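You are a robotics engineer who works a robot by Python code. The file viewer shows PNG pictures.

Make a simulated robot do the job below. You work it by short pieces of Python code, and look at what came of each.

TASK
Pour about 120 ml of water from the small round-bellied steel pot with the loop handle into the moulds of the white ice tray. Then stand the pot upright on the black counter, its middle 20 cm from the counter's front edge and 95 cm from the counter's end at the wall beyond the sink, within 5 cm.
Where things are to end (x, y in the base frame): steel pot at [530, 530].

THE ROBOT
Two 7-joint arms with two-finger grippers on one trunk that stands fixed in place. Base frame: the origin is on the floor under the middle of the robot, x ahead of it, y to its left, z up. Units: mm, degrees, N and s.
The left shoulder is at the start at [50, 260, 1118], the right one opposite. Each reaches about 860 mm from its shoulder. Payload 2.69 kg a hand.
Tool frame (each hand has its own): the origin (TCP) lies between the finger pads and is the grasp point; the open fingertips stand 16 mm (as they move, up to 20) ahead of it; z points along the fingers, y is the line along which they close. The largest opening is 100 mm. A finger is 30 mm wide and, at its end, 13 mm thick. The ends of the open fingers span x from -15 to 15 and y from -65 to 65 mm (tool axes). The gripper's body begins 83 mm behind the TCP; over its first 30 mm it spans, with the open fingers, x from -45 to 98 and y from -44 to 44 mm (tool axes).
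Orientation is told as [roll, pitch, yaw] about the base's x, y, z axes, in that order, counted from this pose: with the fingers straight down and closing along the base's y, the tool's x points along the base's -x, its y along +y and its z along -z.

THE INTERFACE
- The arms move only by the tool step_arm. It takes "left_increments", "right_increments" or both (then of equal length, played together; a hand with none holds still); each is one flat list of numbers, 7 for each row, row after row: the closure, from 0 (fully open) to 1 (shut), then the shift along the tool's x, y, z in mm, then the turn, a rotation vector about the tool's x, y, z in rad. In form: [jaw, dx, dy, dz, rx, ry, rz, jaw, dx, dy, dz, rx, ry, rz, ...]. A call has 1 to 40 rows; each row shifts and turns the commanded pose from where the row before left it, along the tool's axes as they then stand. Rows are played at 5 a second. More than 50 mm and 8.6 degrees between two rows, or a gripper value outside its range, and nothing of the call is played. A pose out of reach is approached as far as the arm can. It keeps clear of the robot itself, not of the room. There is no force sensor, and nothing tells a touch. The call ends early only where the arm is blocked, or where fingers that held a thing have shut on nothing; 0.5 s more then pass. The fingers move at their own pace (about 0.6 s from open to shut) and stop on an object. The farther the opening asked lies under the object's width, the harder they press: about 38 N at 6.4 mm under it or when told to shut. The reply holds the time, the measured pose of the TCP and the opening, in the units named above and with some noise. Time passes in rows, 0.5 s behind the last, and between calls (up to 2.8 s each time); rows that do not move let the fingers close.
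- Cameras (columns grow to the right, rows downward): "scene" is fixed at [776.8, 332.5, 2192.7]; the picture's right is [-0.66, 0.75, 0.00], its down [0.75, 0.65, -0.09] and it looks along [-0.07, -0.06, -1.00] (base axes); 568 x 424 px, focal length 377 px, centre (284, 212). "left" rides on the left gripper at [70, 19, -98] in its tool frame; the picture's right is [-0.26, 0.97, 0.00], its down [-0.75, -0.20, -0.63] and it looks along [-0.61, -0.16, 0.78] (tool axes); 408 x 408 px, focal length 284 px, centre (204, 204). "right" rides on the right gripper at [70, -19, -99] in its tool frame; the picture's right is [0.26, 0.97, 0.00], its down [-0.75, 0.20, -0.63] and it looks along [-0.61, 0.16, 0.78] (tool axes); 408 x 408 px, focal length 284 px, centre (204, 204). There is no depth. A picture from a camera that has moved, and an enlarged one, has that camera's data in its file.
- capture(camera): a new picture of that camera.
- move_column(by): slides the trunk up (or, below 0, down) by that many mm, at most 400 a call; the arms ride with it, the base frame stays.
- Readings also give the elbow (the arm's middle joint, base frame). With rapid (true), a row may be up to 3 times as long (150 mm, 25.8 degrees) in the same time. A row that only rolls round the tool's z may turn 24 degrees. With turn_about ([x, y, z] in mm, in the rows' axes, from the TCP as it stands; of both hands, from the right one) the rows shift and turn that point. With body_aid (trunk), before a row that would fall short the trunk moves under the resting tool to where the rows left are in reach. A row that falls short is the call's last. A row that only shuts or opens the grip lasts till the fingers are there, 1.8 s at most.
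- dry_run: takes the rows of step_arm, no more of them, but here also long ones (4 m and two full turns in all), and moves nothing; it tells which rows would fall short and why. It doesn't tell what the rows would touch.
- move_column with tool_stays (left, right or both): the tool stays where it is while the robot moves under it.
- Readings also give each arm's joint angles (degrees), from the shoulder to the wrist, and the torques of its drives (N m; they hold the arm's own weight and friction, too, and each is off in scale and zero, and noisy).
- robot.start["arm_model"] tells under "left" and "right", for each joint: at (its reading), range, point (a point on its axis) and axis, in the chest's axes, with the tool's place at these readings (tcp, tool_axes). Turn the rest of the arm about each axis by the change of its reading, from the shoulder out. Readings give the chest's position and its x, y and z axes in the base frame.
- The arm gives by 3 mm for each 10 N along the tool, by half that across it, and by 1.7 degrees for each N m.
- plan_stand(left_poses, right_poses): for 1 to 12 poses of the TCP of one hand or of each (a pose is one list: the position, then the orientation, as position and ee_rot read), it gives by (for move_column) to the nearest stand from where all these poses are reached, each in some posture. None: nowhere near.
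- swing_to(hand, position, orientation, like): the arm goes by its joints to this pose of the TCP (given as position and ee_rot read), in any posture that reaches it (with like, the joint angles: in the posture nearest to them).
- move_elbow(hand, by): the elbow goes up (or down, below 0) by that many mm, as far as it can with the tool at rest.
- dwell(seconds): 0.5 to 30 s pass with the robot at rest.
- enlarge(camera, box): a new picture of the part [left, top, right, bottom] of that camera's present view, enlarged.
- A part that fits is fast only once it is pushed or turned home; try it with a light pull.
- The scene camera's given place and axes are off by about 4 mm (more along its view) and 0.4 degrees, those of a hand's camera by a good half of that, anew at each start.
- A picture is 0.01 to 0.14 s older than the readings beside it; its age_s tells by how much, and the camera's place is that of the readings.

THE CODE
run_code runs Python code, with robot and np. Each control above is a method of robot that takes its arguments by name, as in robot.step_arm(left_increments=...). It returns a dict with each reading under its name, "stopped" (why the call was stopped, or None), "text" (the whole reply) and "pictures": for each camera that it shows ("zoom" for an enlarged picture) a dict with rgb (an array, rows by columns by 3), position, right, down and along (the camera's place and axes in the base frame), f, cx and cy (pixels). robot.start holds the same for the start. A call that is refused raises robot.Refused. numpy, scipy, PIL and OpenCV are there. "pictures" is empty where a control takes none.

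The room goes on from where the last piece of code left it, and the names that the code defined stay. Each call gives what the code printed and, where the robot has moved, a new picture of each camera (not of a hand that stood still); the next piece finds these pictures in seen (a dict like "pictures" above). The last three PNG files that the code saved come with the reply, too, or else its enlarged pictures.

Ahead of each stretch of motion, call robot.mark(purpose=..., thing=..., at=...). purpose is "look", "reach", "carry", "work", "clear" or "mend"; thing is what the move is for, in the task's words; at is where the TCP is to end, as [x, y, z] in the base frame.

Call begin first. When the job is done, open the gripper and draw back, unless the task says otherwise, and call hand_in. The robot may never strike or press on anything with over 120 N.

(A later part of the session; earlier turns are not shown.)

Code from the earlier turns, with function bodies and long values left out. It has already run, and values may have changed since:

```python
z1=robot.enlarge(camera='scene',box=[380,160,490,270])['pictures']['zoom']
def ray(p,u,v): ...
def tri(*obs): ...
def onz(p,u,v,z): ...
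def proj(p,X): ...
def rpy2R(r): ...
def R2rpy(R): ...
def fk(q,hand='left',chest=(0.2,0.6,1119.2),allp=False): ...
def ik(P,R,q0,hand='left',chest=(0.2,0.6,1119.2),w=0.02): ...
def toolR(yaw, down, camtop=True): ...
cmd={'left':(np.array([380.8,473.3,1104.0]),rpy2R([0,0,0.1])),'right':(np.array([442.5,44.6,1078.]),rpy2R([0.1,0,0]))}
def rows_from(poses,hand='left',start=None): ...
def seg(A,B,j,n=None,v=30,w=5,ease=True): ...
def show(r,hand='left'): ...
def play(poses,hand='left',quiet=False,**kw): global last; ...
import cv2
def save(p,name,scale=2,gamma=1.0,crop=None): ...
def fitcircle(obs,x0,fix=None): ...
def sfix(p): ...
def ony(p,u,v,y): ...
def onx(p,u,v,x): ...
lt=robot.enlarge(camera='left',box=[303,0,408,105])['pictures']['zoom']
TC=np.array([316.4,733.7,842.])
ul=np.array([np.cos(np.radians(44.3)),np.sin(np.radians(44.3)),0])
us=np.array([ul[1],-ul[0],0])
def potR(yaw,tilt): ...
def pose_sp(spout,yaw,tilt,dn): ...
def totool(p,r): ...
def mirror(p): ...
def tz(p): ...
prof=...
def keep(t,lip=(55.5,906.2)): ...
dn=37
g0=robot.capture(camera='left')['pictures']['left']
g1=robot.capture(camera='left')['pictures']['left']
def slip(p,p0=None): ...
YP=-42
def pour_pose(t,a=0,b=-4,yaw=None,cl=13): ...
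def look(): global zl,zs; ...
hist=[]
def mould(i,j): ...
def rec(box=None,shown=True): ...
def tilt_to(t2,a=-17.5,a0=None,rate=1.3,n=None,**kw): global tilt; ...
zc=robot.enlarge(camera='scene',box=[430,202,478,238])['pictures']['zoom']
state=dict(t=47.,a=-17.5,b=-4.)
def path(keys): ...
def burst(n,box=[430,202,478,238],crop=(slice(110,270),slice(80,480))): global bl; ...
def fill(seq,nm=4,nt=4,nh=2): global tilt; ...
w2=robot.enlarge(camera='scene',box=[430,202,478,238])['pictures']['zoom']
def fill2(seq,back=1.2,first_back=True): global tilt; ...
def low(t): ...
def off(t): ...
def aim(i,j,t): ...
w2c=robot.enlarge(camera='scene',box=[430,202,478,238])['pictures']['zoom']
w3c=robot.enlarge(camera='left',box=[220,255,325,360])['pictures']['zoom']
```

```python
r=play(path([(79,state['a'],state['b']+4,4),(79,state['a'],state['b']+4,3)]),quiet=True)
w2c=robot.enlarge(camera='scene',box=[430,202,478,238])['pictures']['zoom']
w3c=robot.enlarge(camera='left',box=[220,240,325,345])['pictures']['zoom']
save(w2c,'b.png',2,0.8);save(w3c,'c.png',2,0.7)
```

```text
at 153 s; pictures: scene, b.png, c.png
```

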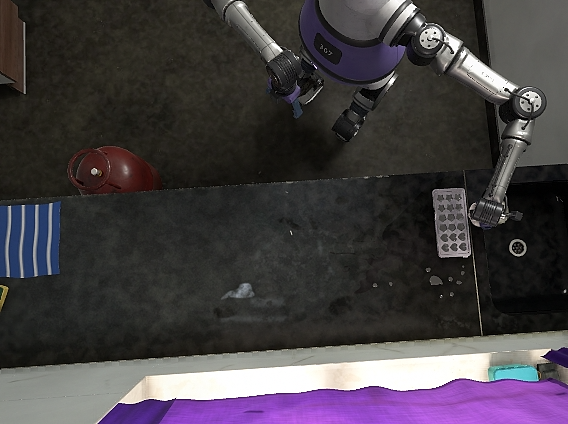

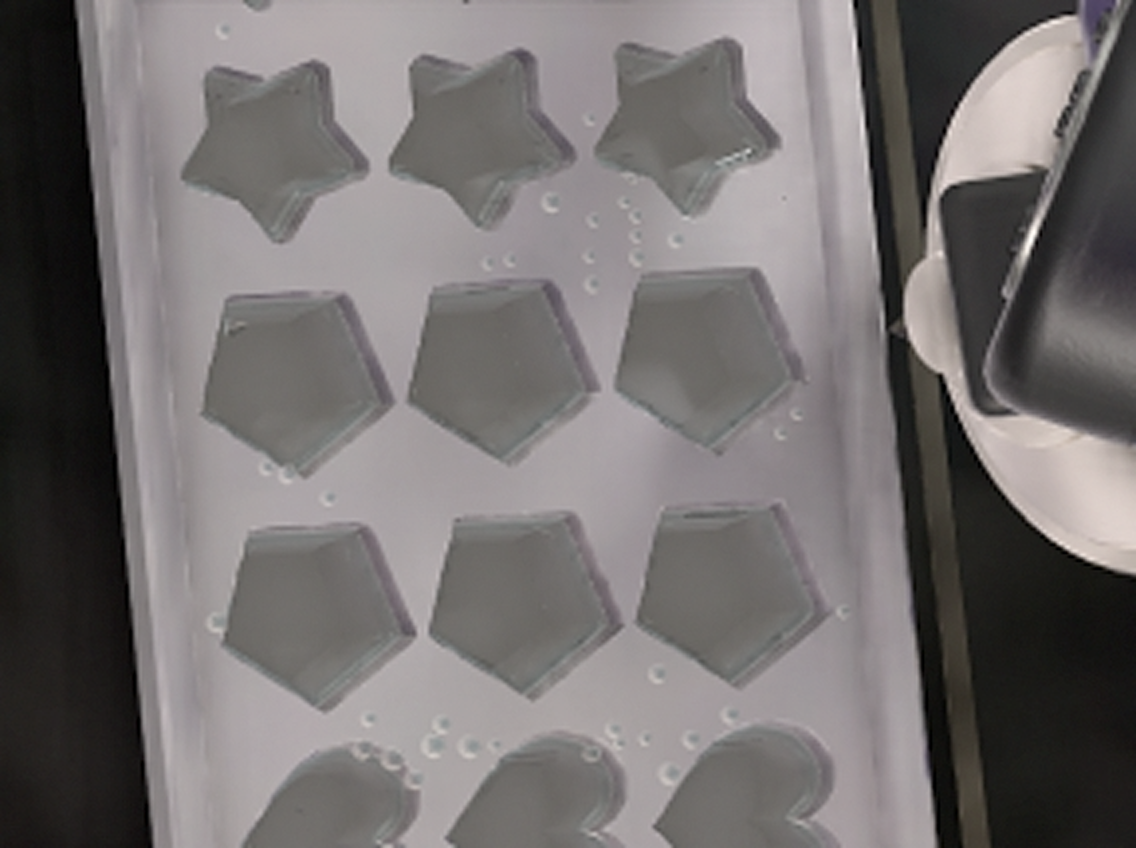

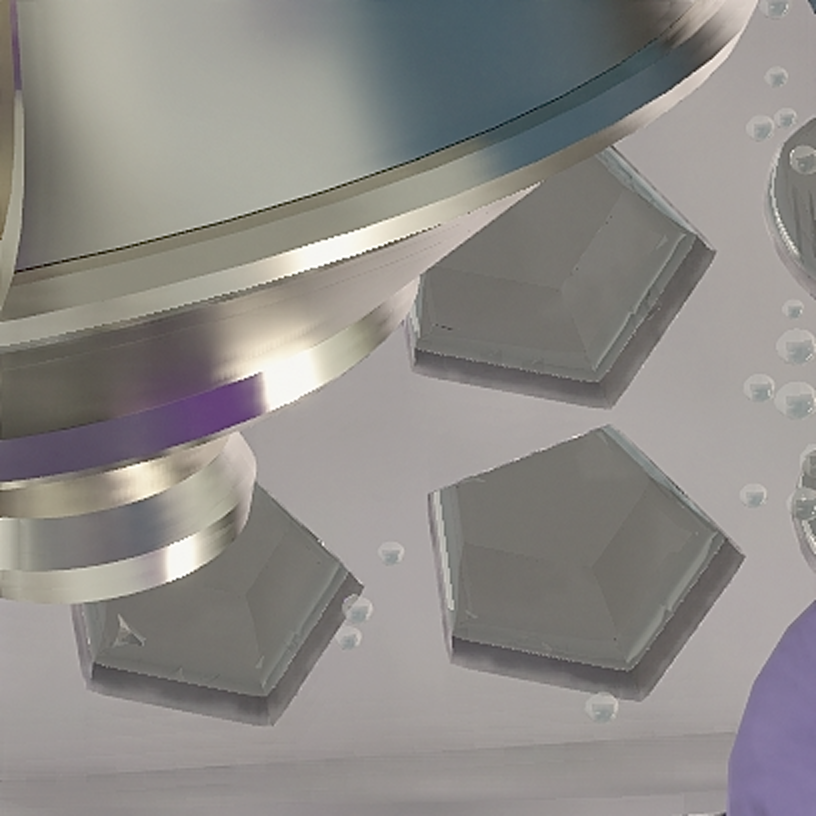

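```python
top=np.array([onz(w3c,u/2,v/2,842.3) for u,v in [(428,494),(610,424),(747,556),(643,701),(452,662)]])
cen=top.mean(0);At=cv2.contourArea(top[:,:2].astype(np.float32));print('pentagon top area',At,'pitch',np.linalg.norm(onz(w3c,272/2,727/2,842.3)-top[3]))
for k,(u,v) in [(2,(725,540)),(3,(631,670)),(4,(453,638))]:
    fs=np.linspace(0,1,201)
    e=[np.linalg.norm(proj(w3c,cen+(top[k]-cen)*(0.73+0.27*f)-[0,0,20.7*(1-f)])*2-[u,v]) for f in fs]
    f=fs[np.argmin(e)];print('f',f,'below brim',round(20.7*(1-f),1),'err',round(min(e),1))
V=lambda f:10600*20.7/1000*((0.73+0.27*f)**3-0.73**3)/0.81
print([(f,round(V(f))) for f in(0.72,0.75,0.78,0.81,0.84,1)])
YF=-20
Fin=(np.array([530,530,883.0])-potR(YF,0)@[2.5,1.5,0],toolR(YF,dn-1.3,False))
k1=pour_pose(45,-10,-15,cl=22)
k2=(np.array([350,690,950.]),toolR(-36,dn+12,False))
k3=(Fin[0]+[0,0,25],Fin[1])
Bk=(Fin[0]-Fin[1][:,2]*110,Fin[1])
print(robot.dry_run(left_increments=rows_from([(*k,1) for k in(k1,k2,k3,Fin,Bk)]))['text'])
z=robot.enlarge(camera='scene',box=[330,170,500,310])['pictures']['zoom'];save(z,'a.png',2,0.6);print(proj(sfix(z),[530,530,821])*2)
```

```text
pentagon top area 598.3906365968287 pitch 35.92352989337213
f 0.84 below brim 3.3 err 6.5
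f 0.8200000000000001 below brim 3.7 err 0.6
f 0.85 below brim 3.1 err 0.1
[(0.72, 109), (0.75, 114), (0.78, 120), (0.81, 126), (0.84, 132), (1, 166)]
every row is in reach
[286.37218738 364.29592741]
at 153 s; pictures: scene, a.png
```

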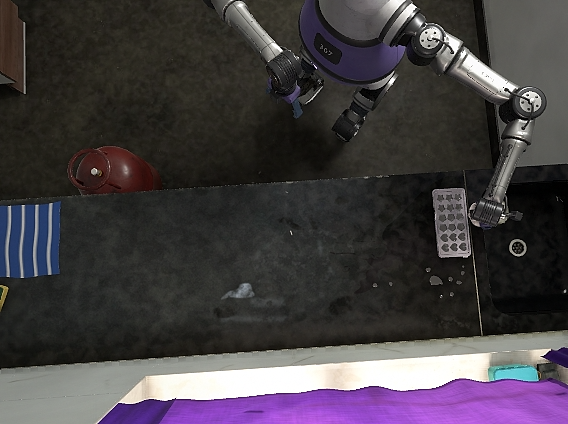

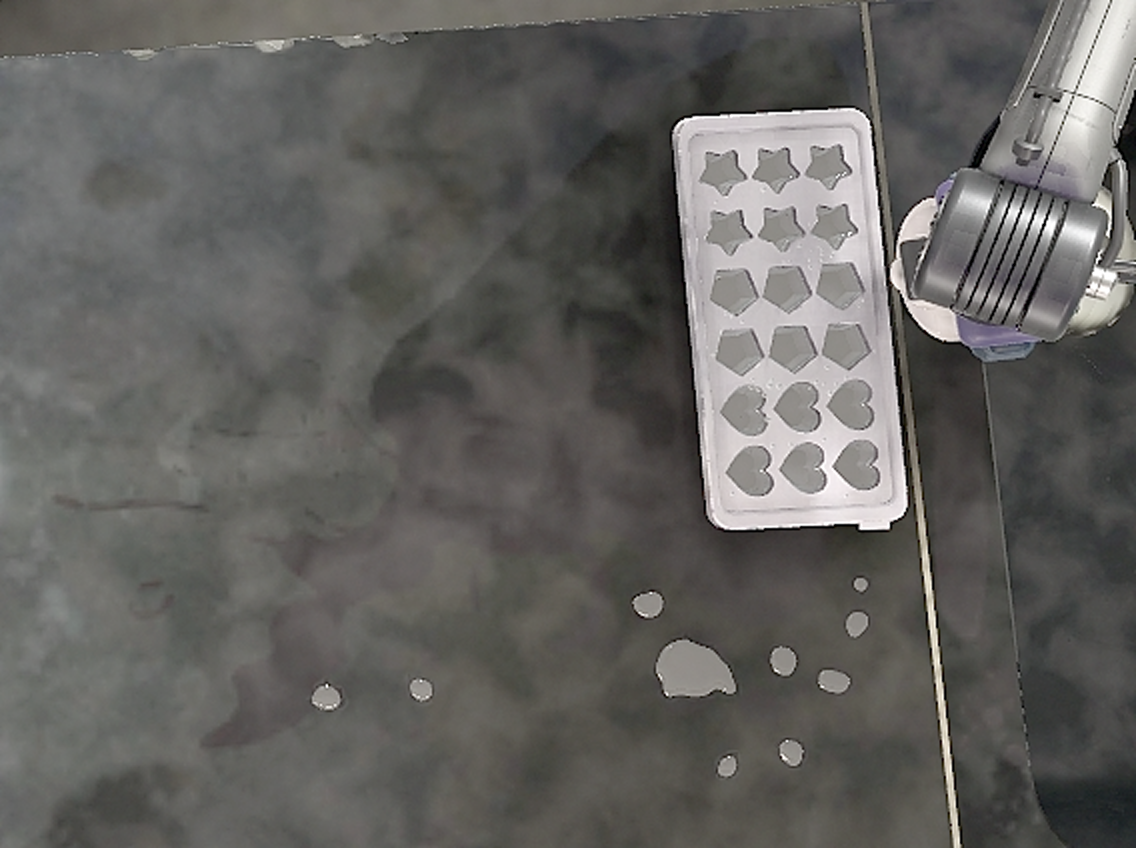

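```python
def area(p,pts,z=842.6):
    P=np.array([onz(p,u/2,v/2,z)[:2] for u,v in pts],np.float32);return round(cv2.contourArea(P))
hz=hist[-1]['hz']
heart=[(533,293),(490,270),(450,240),(422,205),(412,170),(418,130),(440,95),(470,68),(505,53),(540,50),(565,62),(578,82),(605,52),(640,30),(680,21),(712,30),(732,55),(735,85),(722,130),(690,175),(640,220),(590,256)]
print('heart',area(hz,heart),'pitch',np.linalg.norm(onz(hz,533/2,293/2,842.6)-onz(hz,481/2,526/2,842.6)),np.linalg.norm(onz(hz,578/2,82/2,842.6)-onz(hz,212/2,154/2,842.6)))
star=[(487,222),(497,204),(540,170),(580,148),(615,95),(645,56),(668,50),(688,75),(708,91),(750,85),(787,82),(796,92),(770,140),(735,185),(725,235),(718,262),(698,277),(655,283),(618,292),(580,322),(540,340),(523,333),(523,295),(527,264),(505,248)]
print('star',area(lt,star,842.0))
# water depth by refraction: shift of the pentagon's bottom edge between dry and wet scene pictures
wet=np.mean([robot.enlarge(camera='scene',box=[430,202,478,238])['pictures']['zoom']['rgb'].astype(float) for i in range(6)],0)
def st_(im,lo,hi):return np.clip((im-lo)/(hi-lo)*255,0,255).astype(np.uint8)
save({'rgb':np.vstack([st_(zc['rgb'][240:365,100:430].astype(float),40,130),st_(wet[240:365,100:430],70,115),st_(w2['rgb'][240:365,100:430].astype(float),50,140)])},'a.png',3.5,1)
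```

```text
heart 617 pitch 31.749803148996044 35.285266046892744
star 501
at 153 s; pictures: a.png
```

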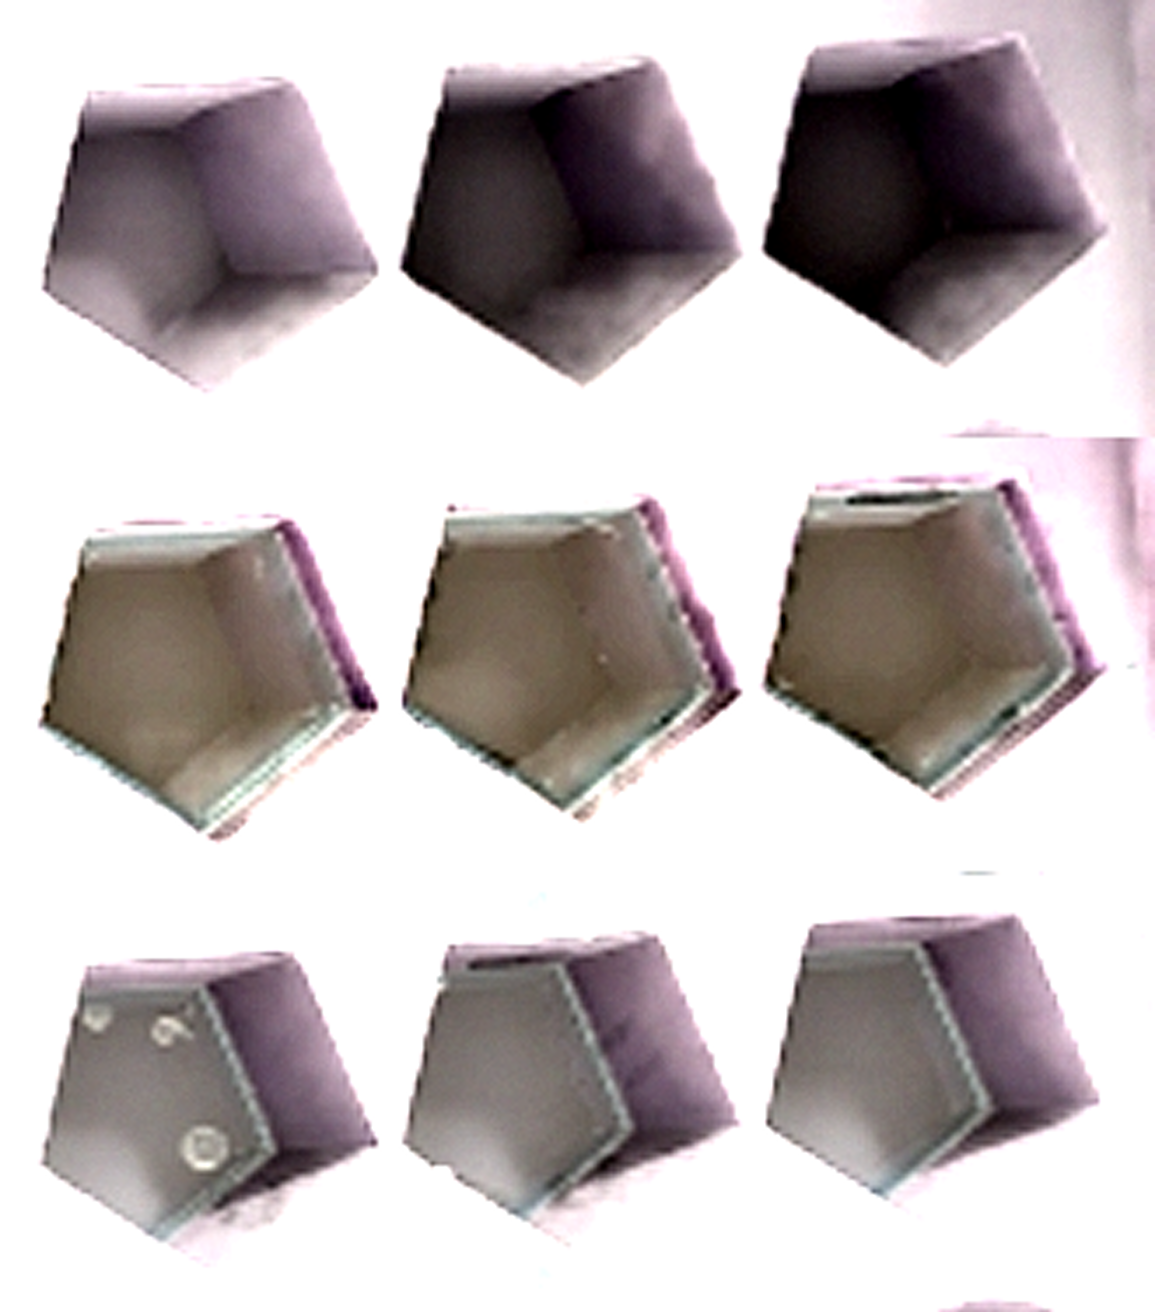

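```python
from scipy.interpolate import PchipInterpolator
YF=-15
PF=np.array([530,530,882.0])-potR(YF,0)@[2.0,1.5,0]
kn_=[(0,cmd['left'][0],YP,79),(1,cmd['left'][0]+[1,-1,2],YP,77),(7,pour_pose(45,-18,-25,cl=22)[0],YP,45),(13,np.array([340,700,948.]),-35,12),(19,np.array([470,580,935.]),-21,-1.3),(24,PF+[0,0,24],YF,-1.3),(27,PF+[0,0,6],YF,-1.3),(30,PF+[0,0,0.3],YF,-1.3)]
sp_=PchipInterpolator([k[0] for k in kn_],np.array([np.r_[k[1],k[2],k[3]] for k in kn_]))
ps=[];th=np.linspace(0,2*np.pi,24)
pp=np.array([[2.5+r_*np.cos(a),r_*np.sin(a),z_-882.5] for z_,r_ in np.vstack([[819.5,36],prof]) for a in th])
body=np.array([[x,y,z] for x in(-45,98) for y in(-50,0,50) for z in(-83,-125)])
for i in range(1,31):
    v=sp_(i);R_=toolR(v[3],dn+v[4],False);ps.append((v[:3],R_,1.0))
    W=np.vstack([pp@potR(v[3],v[4]+1.3).T,body@R_.T])+v[:3]
    m=(abs((W-TC)@ul)<140)&(abs((W-TC)@us)<72)
    print(i,v.round(0),'over tray min z',W[m,2].min().round(0) if m.any() else None,'body',W[-12:,2].min().round(0))
print(robot.dry_run(left_increments=rows_from(ps))['text'])
```

```text
1 [245. 773. 918. -42.  77.] over tray min z 882.0 body 976.0
2 [245. 774. 921. -42.  74.] over tray min z 885.0 body 983.0
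3 [244. 774. 926. -42.  69.] over tray min z 891.0 body 993.0
4 [244. 775. 930. -42.  63.] over tray min z 892.0 body 1004.0
5 [243. 775. 935. -42.  57.] over tray min z 898.0 body 1015.0
6 [243. 776. 939. -42.  51.] over tray min z 898.0 body 1018.0
7 [243. 776. 942. -42.  45.] over tray min z 887.0 body 1010.0
8 [247. 773. 943. -42.  39.] over tray min z 876.0 body 1000.0
9 [260. 763. 945. -41.  33.] over tray min z 871.0 body 989.0
10 [277. 750. 946. -40.  27.] over tray min z 872.0 body 977.0
11 [298. 733. 947. -38.  21.] over tray min z 874.0 body 965.0
12 [320. 716. 948. -37.  16.] over tray min z 876.0 body 955.0
13 [340. 700. 948. -35.  12.] over tray min z 878.0 body 946.0
14 [360. 682. 947. -33.   9.] over tray min z 882.0 body 939.0
15 [384. 661. 946. -31.   6.] over tray min z 886.0 body 930.0
16 [408. 638. 944. -28.   3.] over tray min z 922.0 body 922.0
17 [431. 616. 941. -25.   1.] over tray min z 915.0 body 915.0
18 [453. 596. 938. -23.  -1.] over tray min z 908.0 body 908.0
19 [470. 580. 935. -21.  -1.] over tray min z 928.0 body 904.0
20 [486. 566. 931. -19.  -1.] over tray min z None body 900.0
21 [501. 552. 925. -18.  -1.] over tray min z None body 894.0
22 [515. 541. 919. -16.  -1.] over tray min z None body 888.0
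23 [524. 532. 912. -15.  -1.] over tray min z None body 881.0
24 [528. 529. 906. -15.  -1.] over tray min z None body 875.0
25 [528. 529. 899. -15.  -1.] over tray min z None body 868.0
26 [528. 529. 893. -15.  -1.] over tray min z None body 861.0
27 [528. 529. 888. -15.  -1.] over tray min z None body 857.0
28 [528. 529. 885. -15.  -1.] over tray min z None body 854.0
29 [528. 529. 883. -15.  -1.] over tray min z None body 852.0
30 [528. 529. 882. -15.  -1.] over tray min z None body 851.0
every row is in reach
at 153 s; pictures: scene
```

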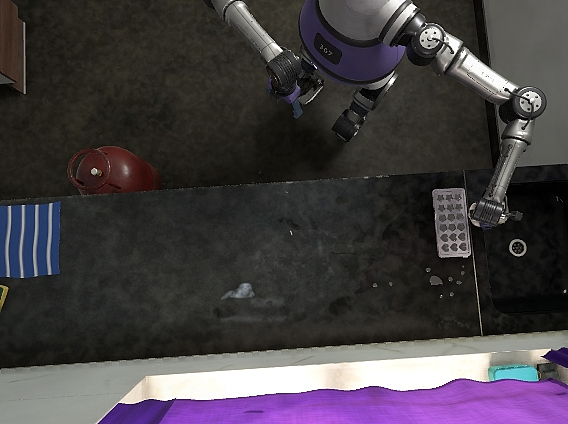

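```python
robot.mark(purpose='carry',thing='steel pot',at=PF.round().tolist())
r=play(ps)
zl=robot.capture(camera='left')['pictures']['left'];print(slip(zl,g1),slip(zl,g0))
z=robot.enlarge(camera='scene',box=[335,170,495,290])['pictures']['zoom'];save(z,'a.png',2,0.6)
print(proj(sfix(z),[[530,530,935.5],[530,530,835]])*2)
```

```text
t 159.0 stopped None
  position [526.5, 529.4, 882.9]
  ee_rot [0.2, -54.8, -14.9]
  gripper_width 74.9
  joint angles [85.8, 90.7, -105.9, 97.4, 110.0, -16.7, -26.3]
  joint torques [6.73, 1.73, 5.7, -0.74, -0.12, 0.72, 0.04]
  elbow [66.9, 589.7, 1113.9]
  chest [0.2, 0.5, 1119.1]
  cmd [527.7 529.1 882.3] [ -0.  -54.3 -15. ]
[(0, 0, 0.91), (0, 0, 0.76), (0, 1, 0.71)] [(-1, 2, 0.91), (0, 3, 0.68), (1, 3, 0.49)]
[[293.4454212  414.29804717]
 [245.43670099 423.80560481]]
at 159 s; pictures: scene, left, a.png
```

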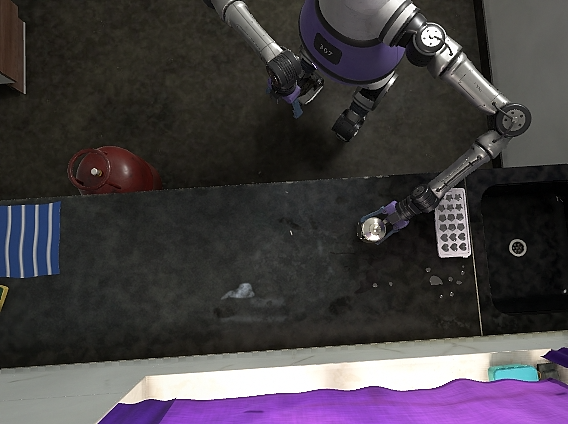

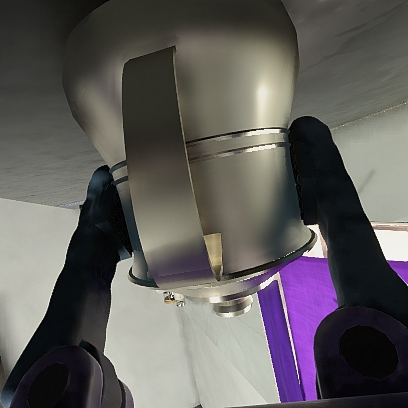

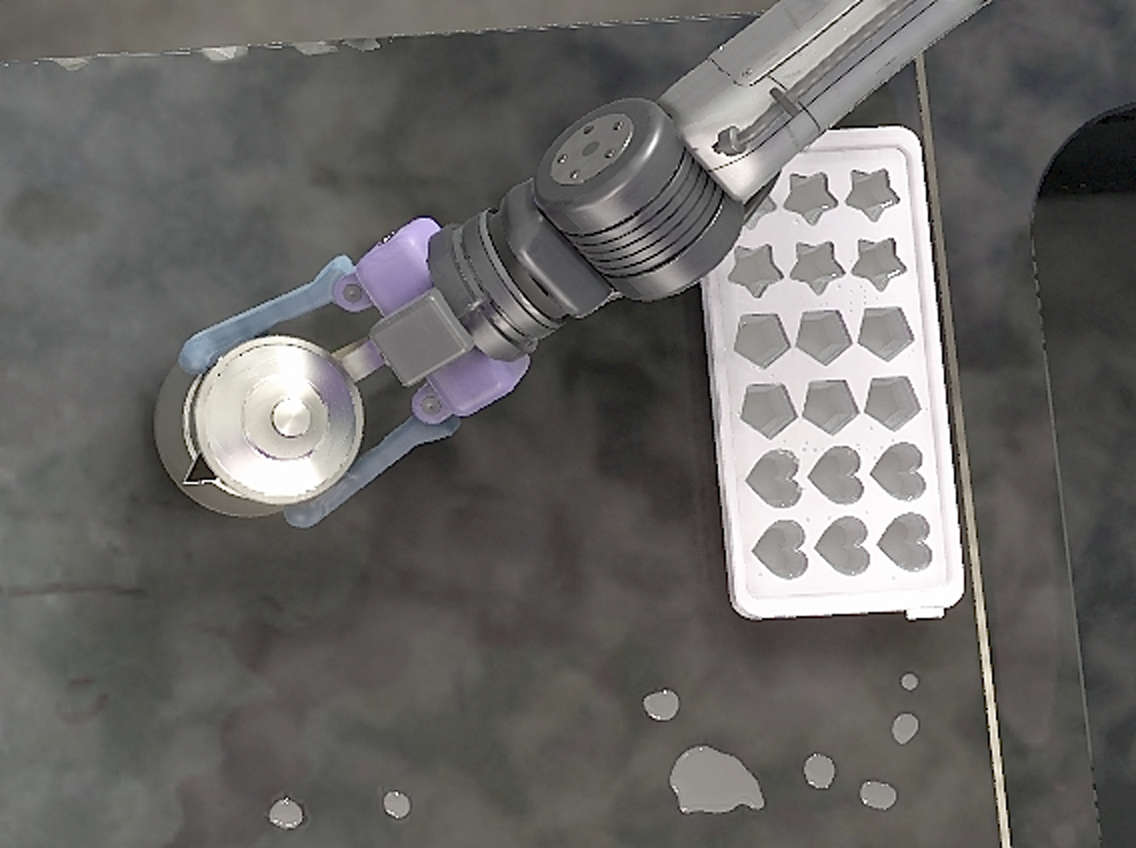

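```python
P_,R_=cmd['left']
Bk=(P_-R_[:,2]*140+[0,0,10],R_)
robot.mark(purpose='clear',thing='steel pot',at=Bk[0].round().tolist())
r=play([(P_,R_,0.15),(P_,R_,0.0)]+seg((P_,R_),Bk,0.0,n=8))
z=robot.enlarge(camera='scene',box=[335,170,495,290])['pictures']['zoom'];save(z,'a.png',2,0.6)
zp=robot.enlarge(camera='scene',box=[345,205,401,255])['pictures']['zoom'];save(zp,'b.png',1,0.6)
print(proj(sfix(zp),[[530,530,935.5],[530,530,835]]))
```

```text
t 162.1 stopped None
  position [417.2, 558.6, 974.0]
  ee_rot [-0.1, -54.3, -14.9]
  gripper_width 99.7
  joint angles [92.3, 113.4, -95.5, 111.2, 111.6, -36.4, -29.5]
  joint torques [2.27, -0.5, 6.44, -0.61, 0.18, 0.82, 0.0]
  elbow [-59.2, 571.3, 1111.4]
  chest [0.2, 1.5, 1116.1]
  cmd [417.9 558.5 974. ] [ -0.  -54.3 -15. ]
[[310.76517667 200.3923651 ]
 [253.15687448 211.80100608]]
at 162 s; pictures: scene, left, a.png, b.png
```

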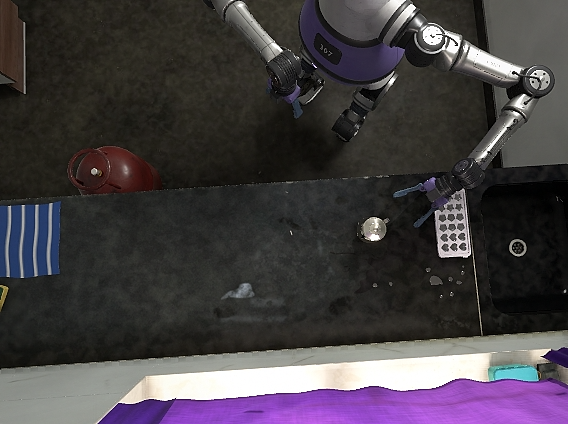

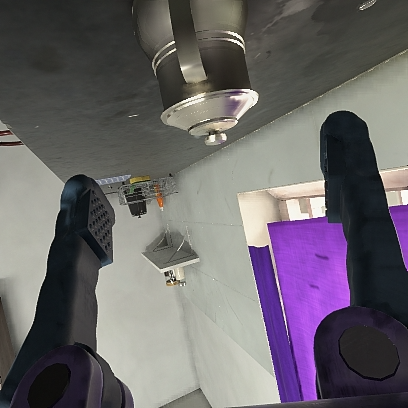

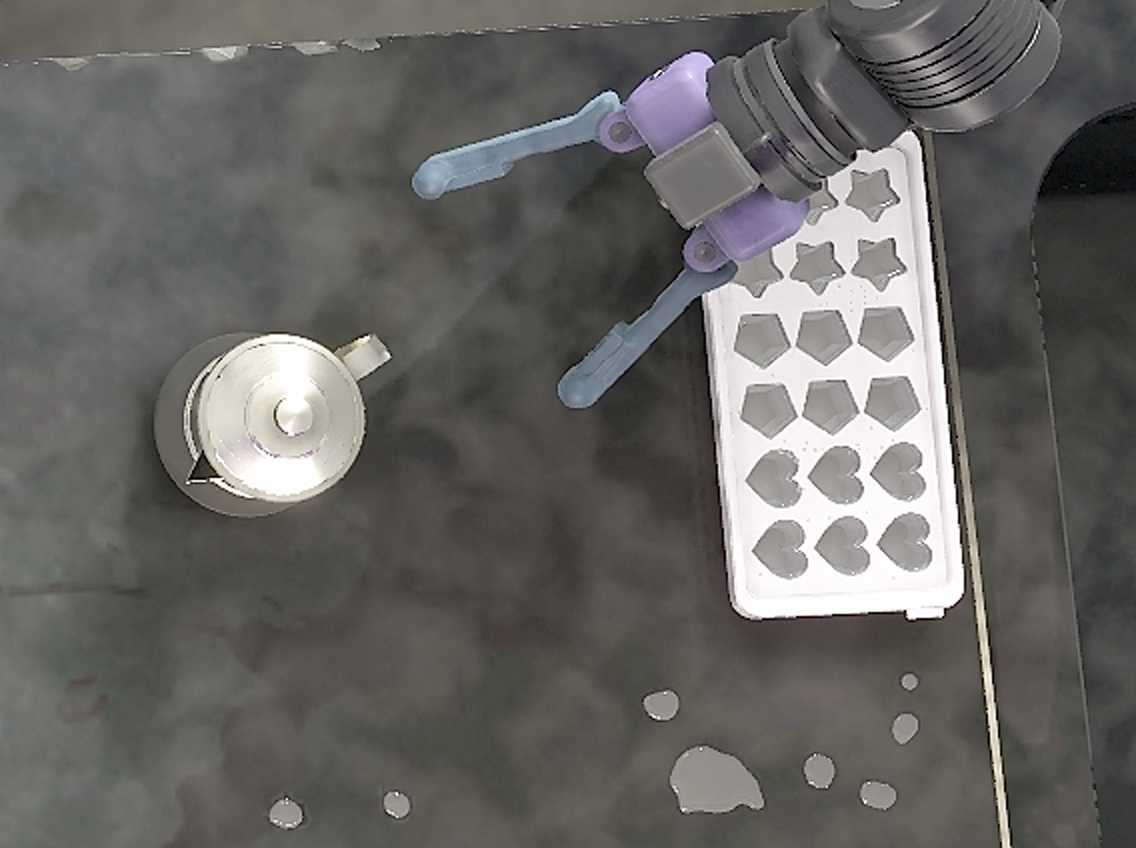

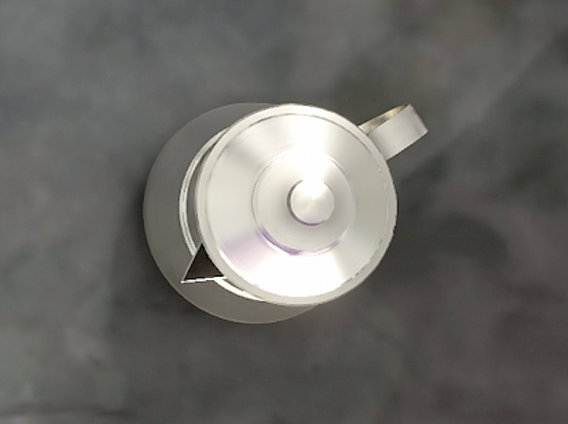

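```python
z=robot.enlarge(camera='scene',box=[420,175,540,275])['pictures']['zoom'];save(z,'a.png',2,0.5)
print(tri((sfix(zp),311,201),(seen['left'],216,141)))
e1,e2=onz(sfix(z1),0,66,821),onz(sfix(z1),396,40,821);d=(e2-e1)/np.linalg.norm(e2-e1)
print('from front edge',np.linalg.norm(np.cross(d,np.array([530,530,821])-e1)))
```

```text
(array([530. , 529.6, 935.8]), [0.6, 0.6])
from front edge 196.4876868313275
at 162 s; pictures: a.png
```

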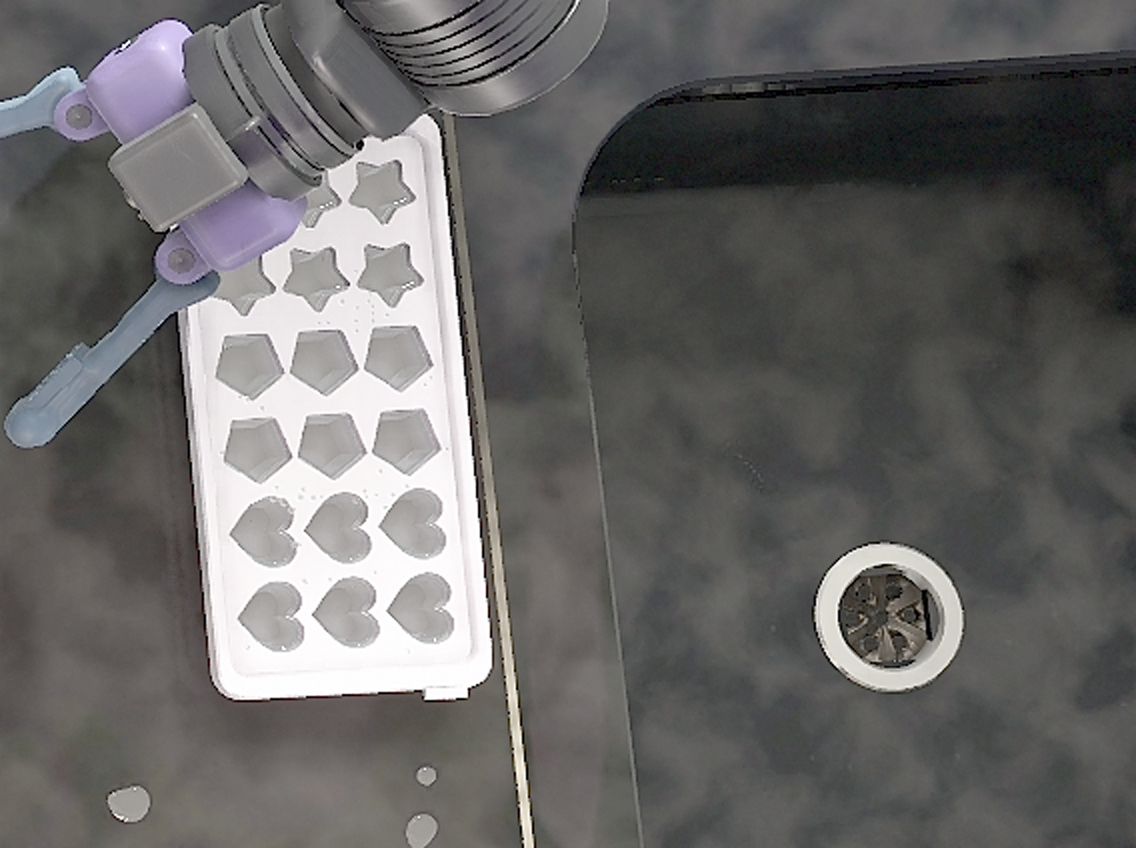

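Request:
hand_in()

```text
Handed in.
```

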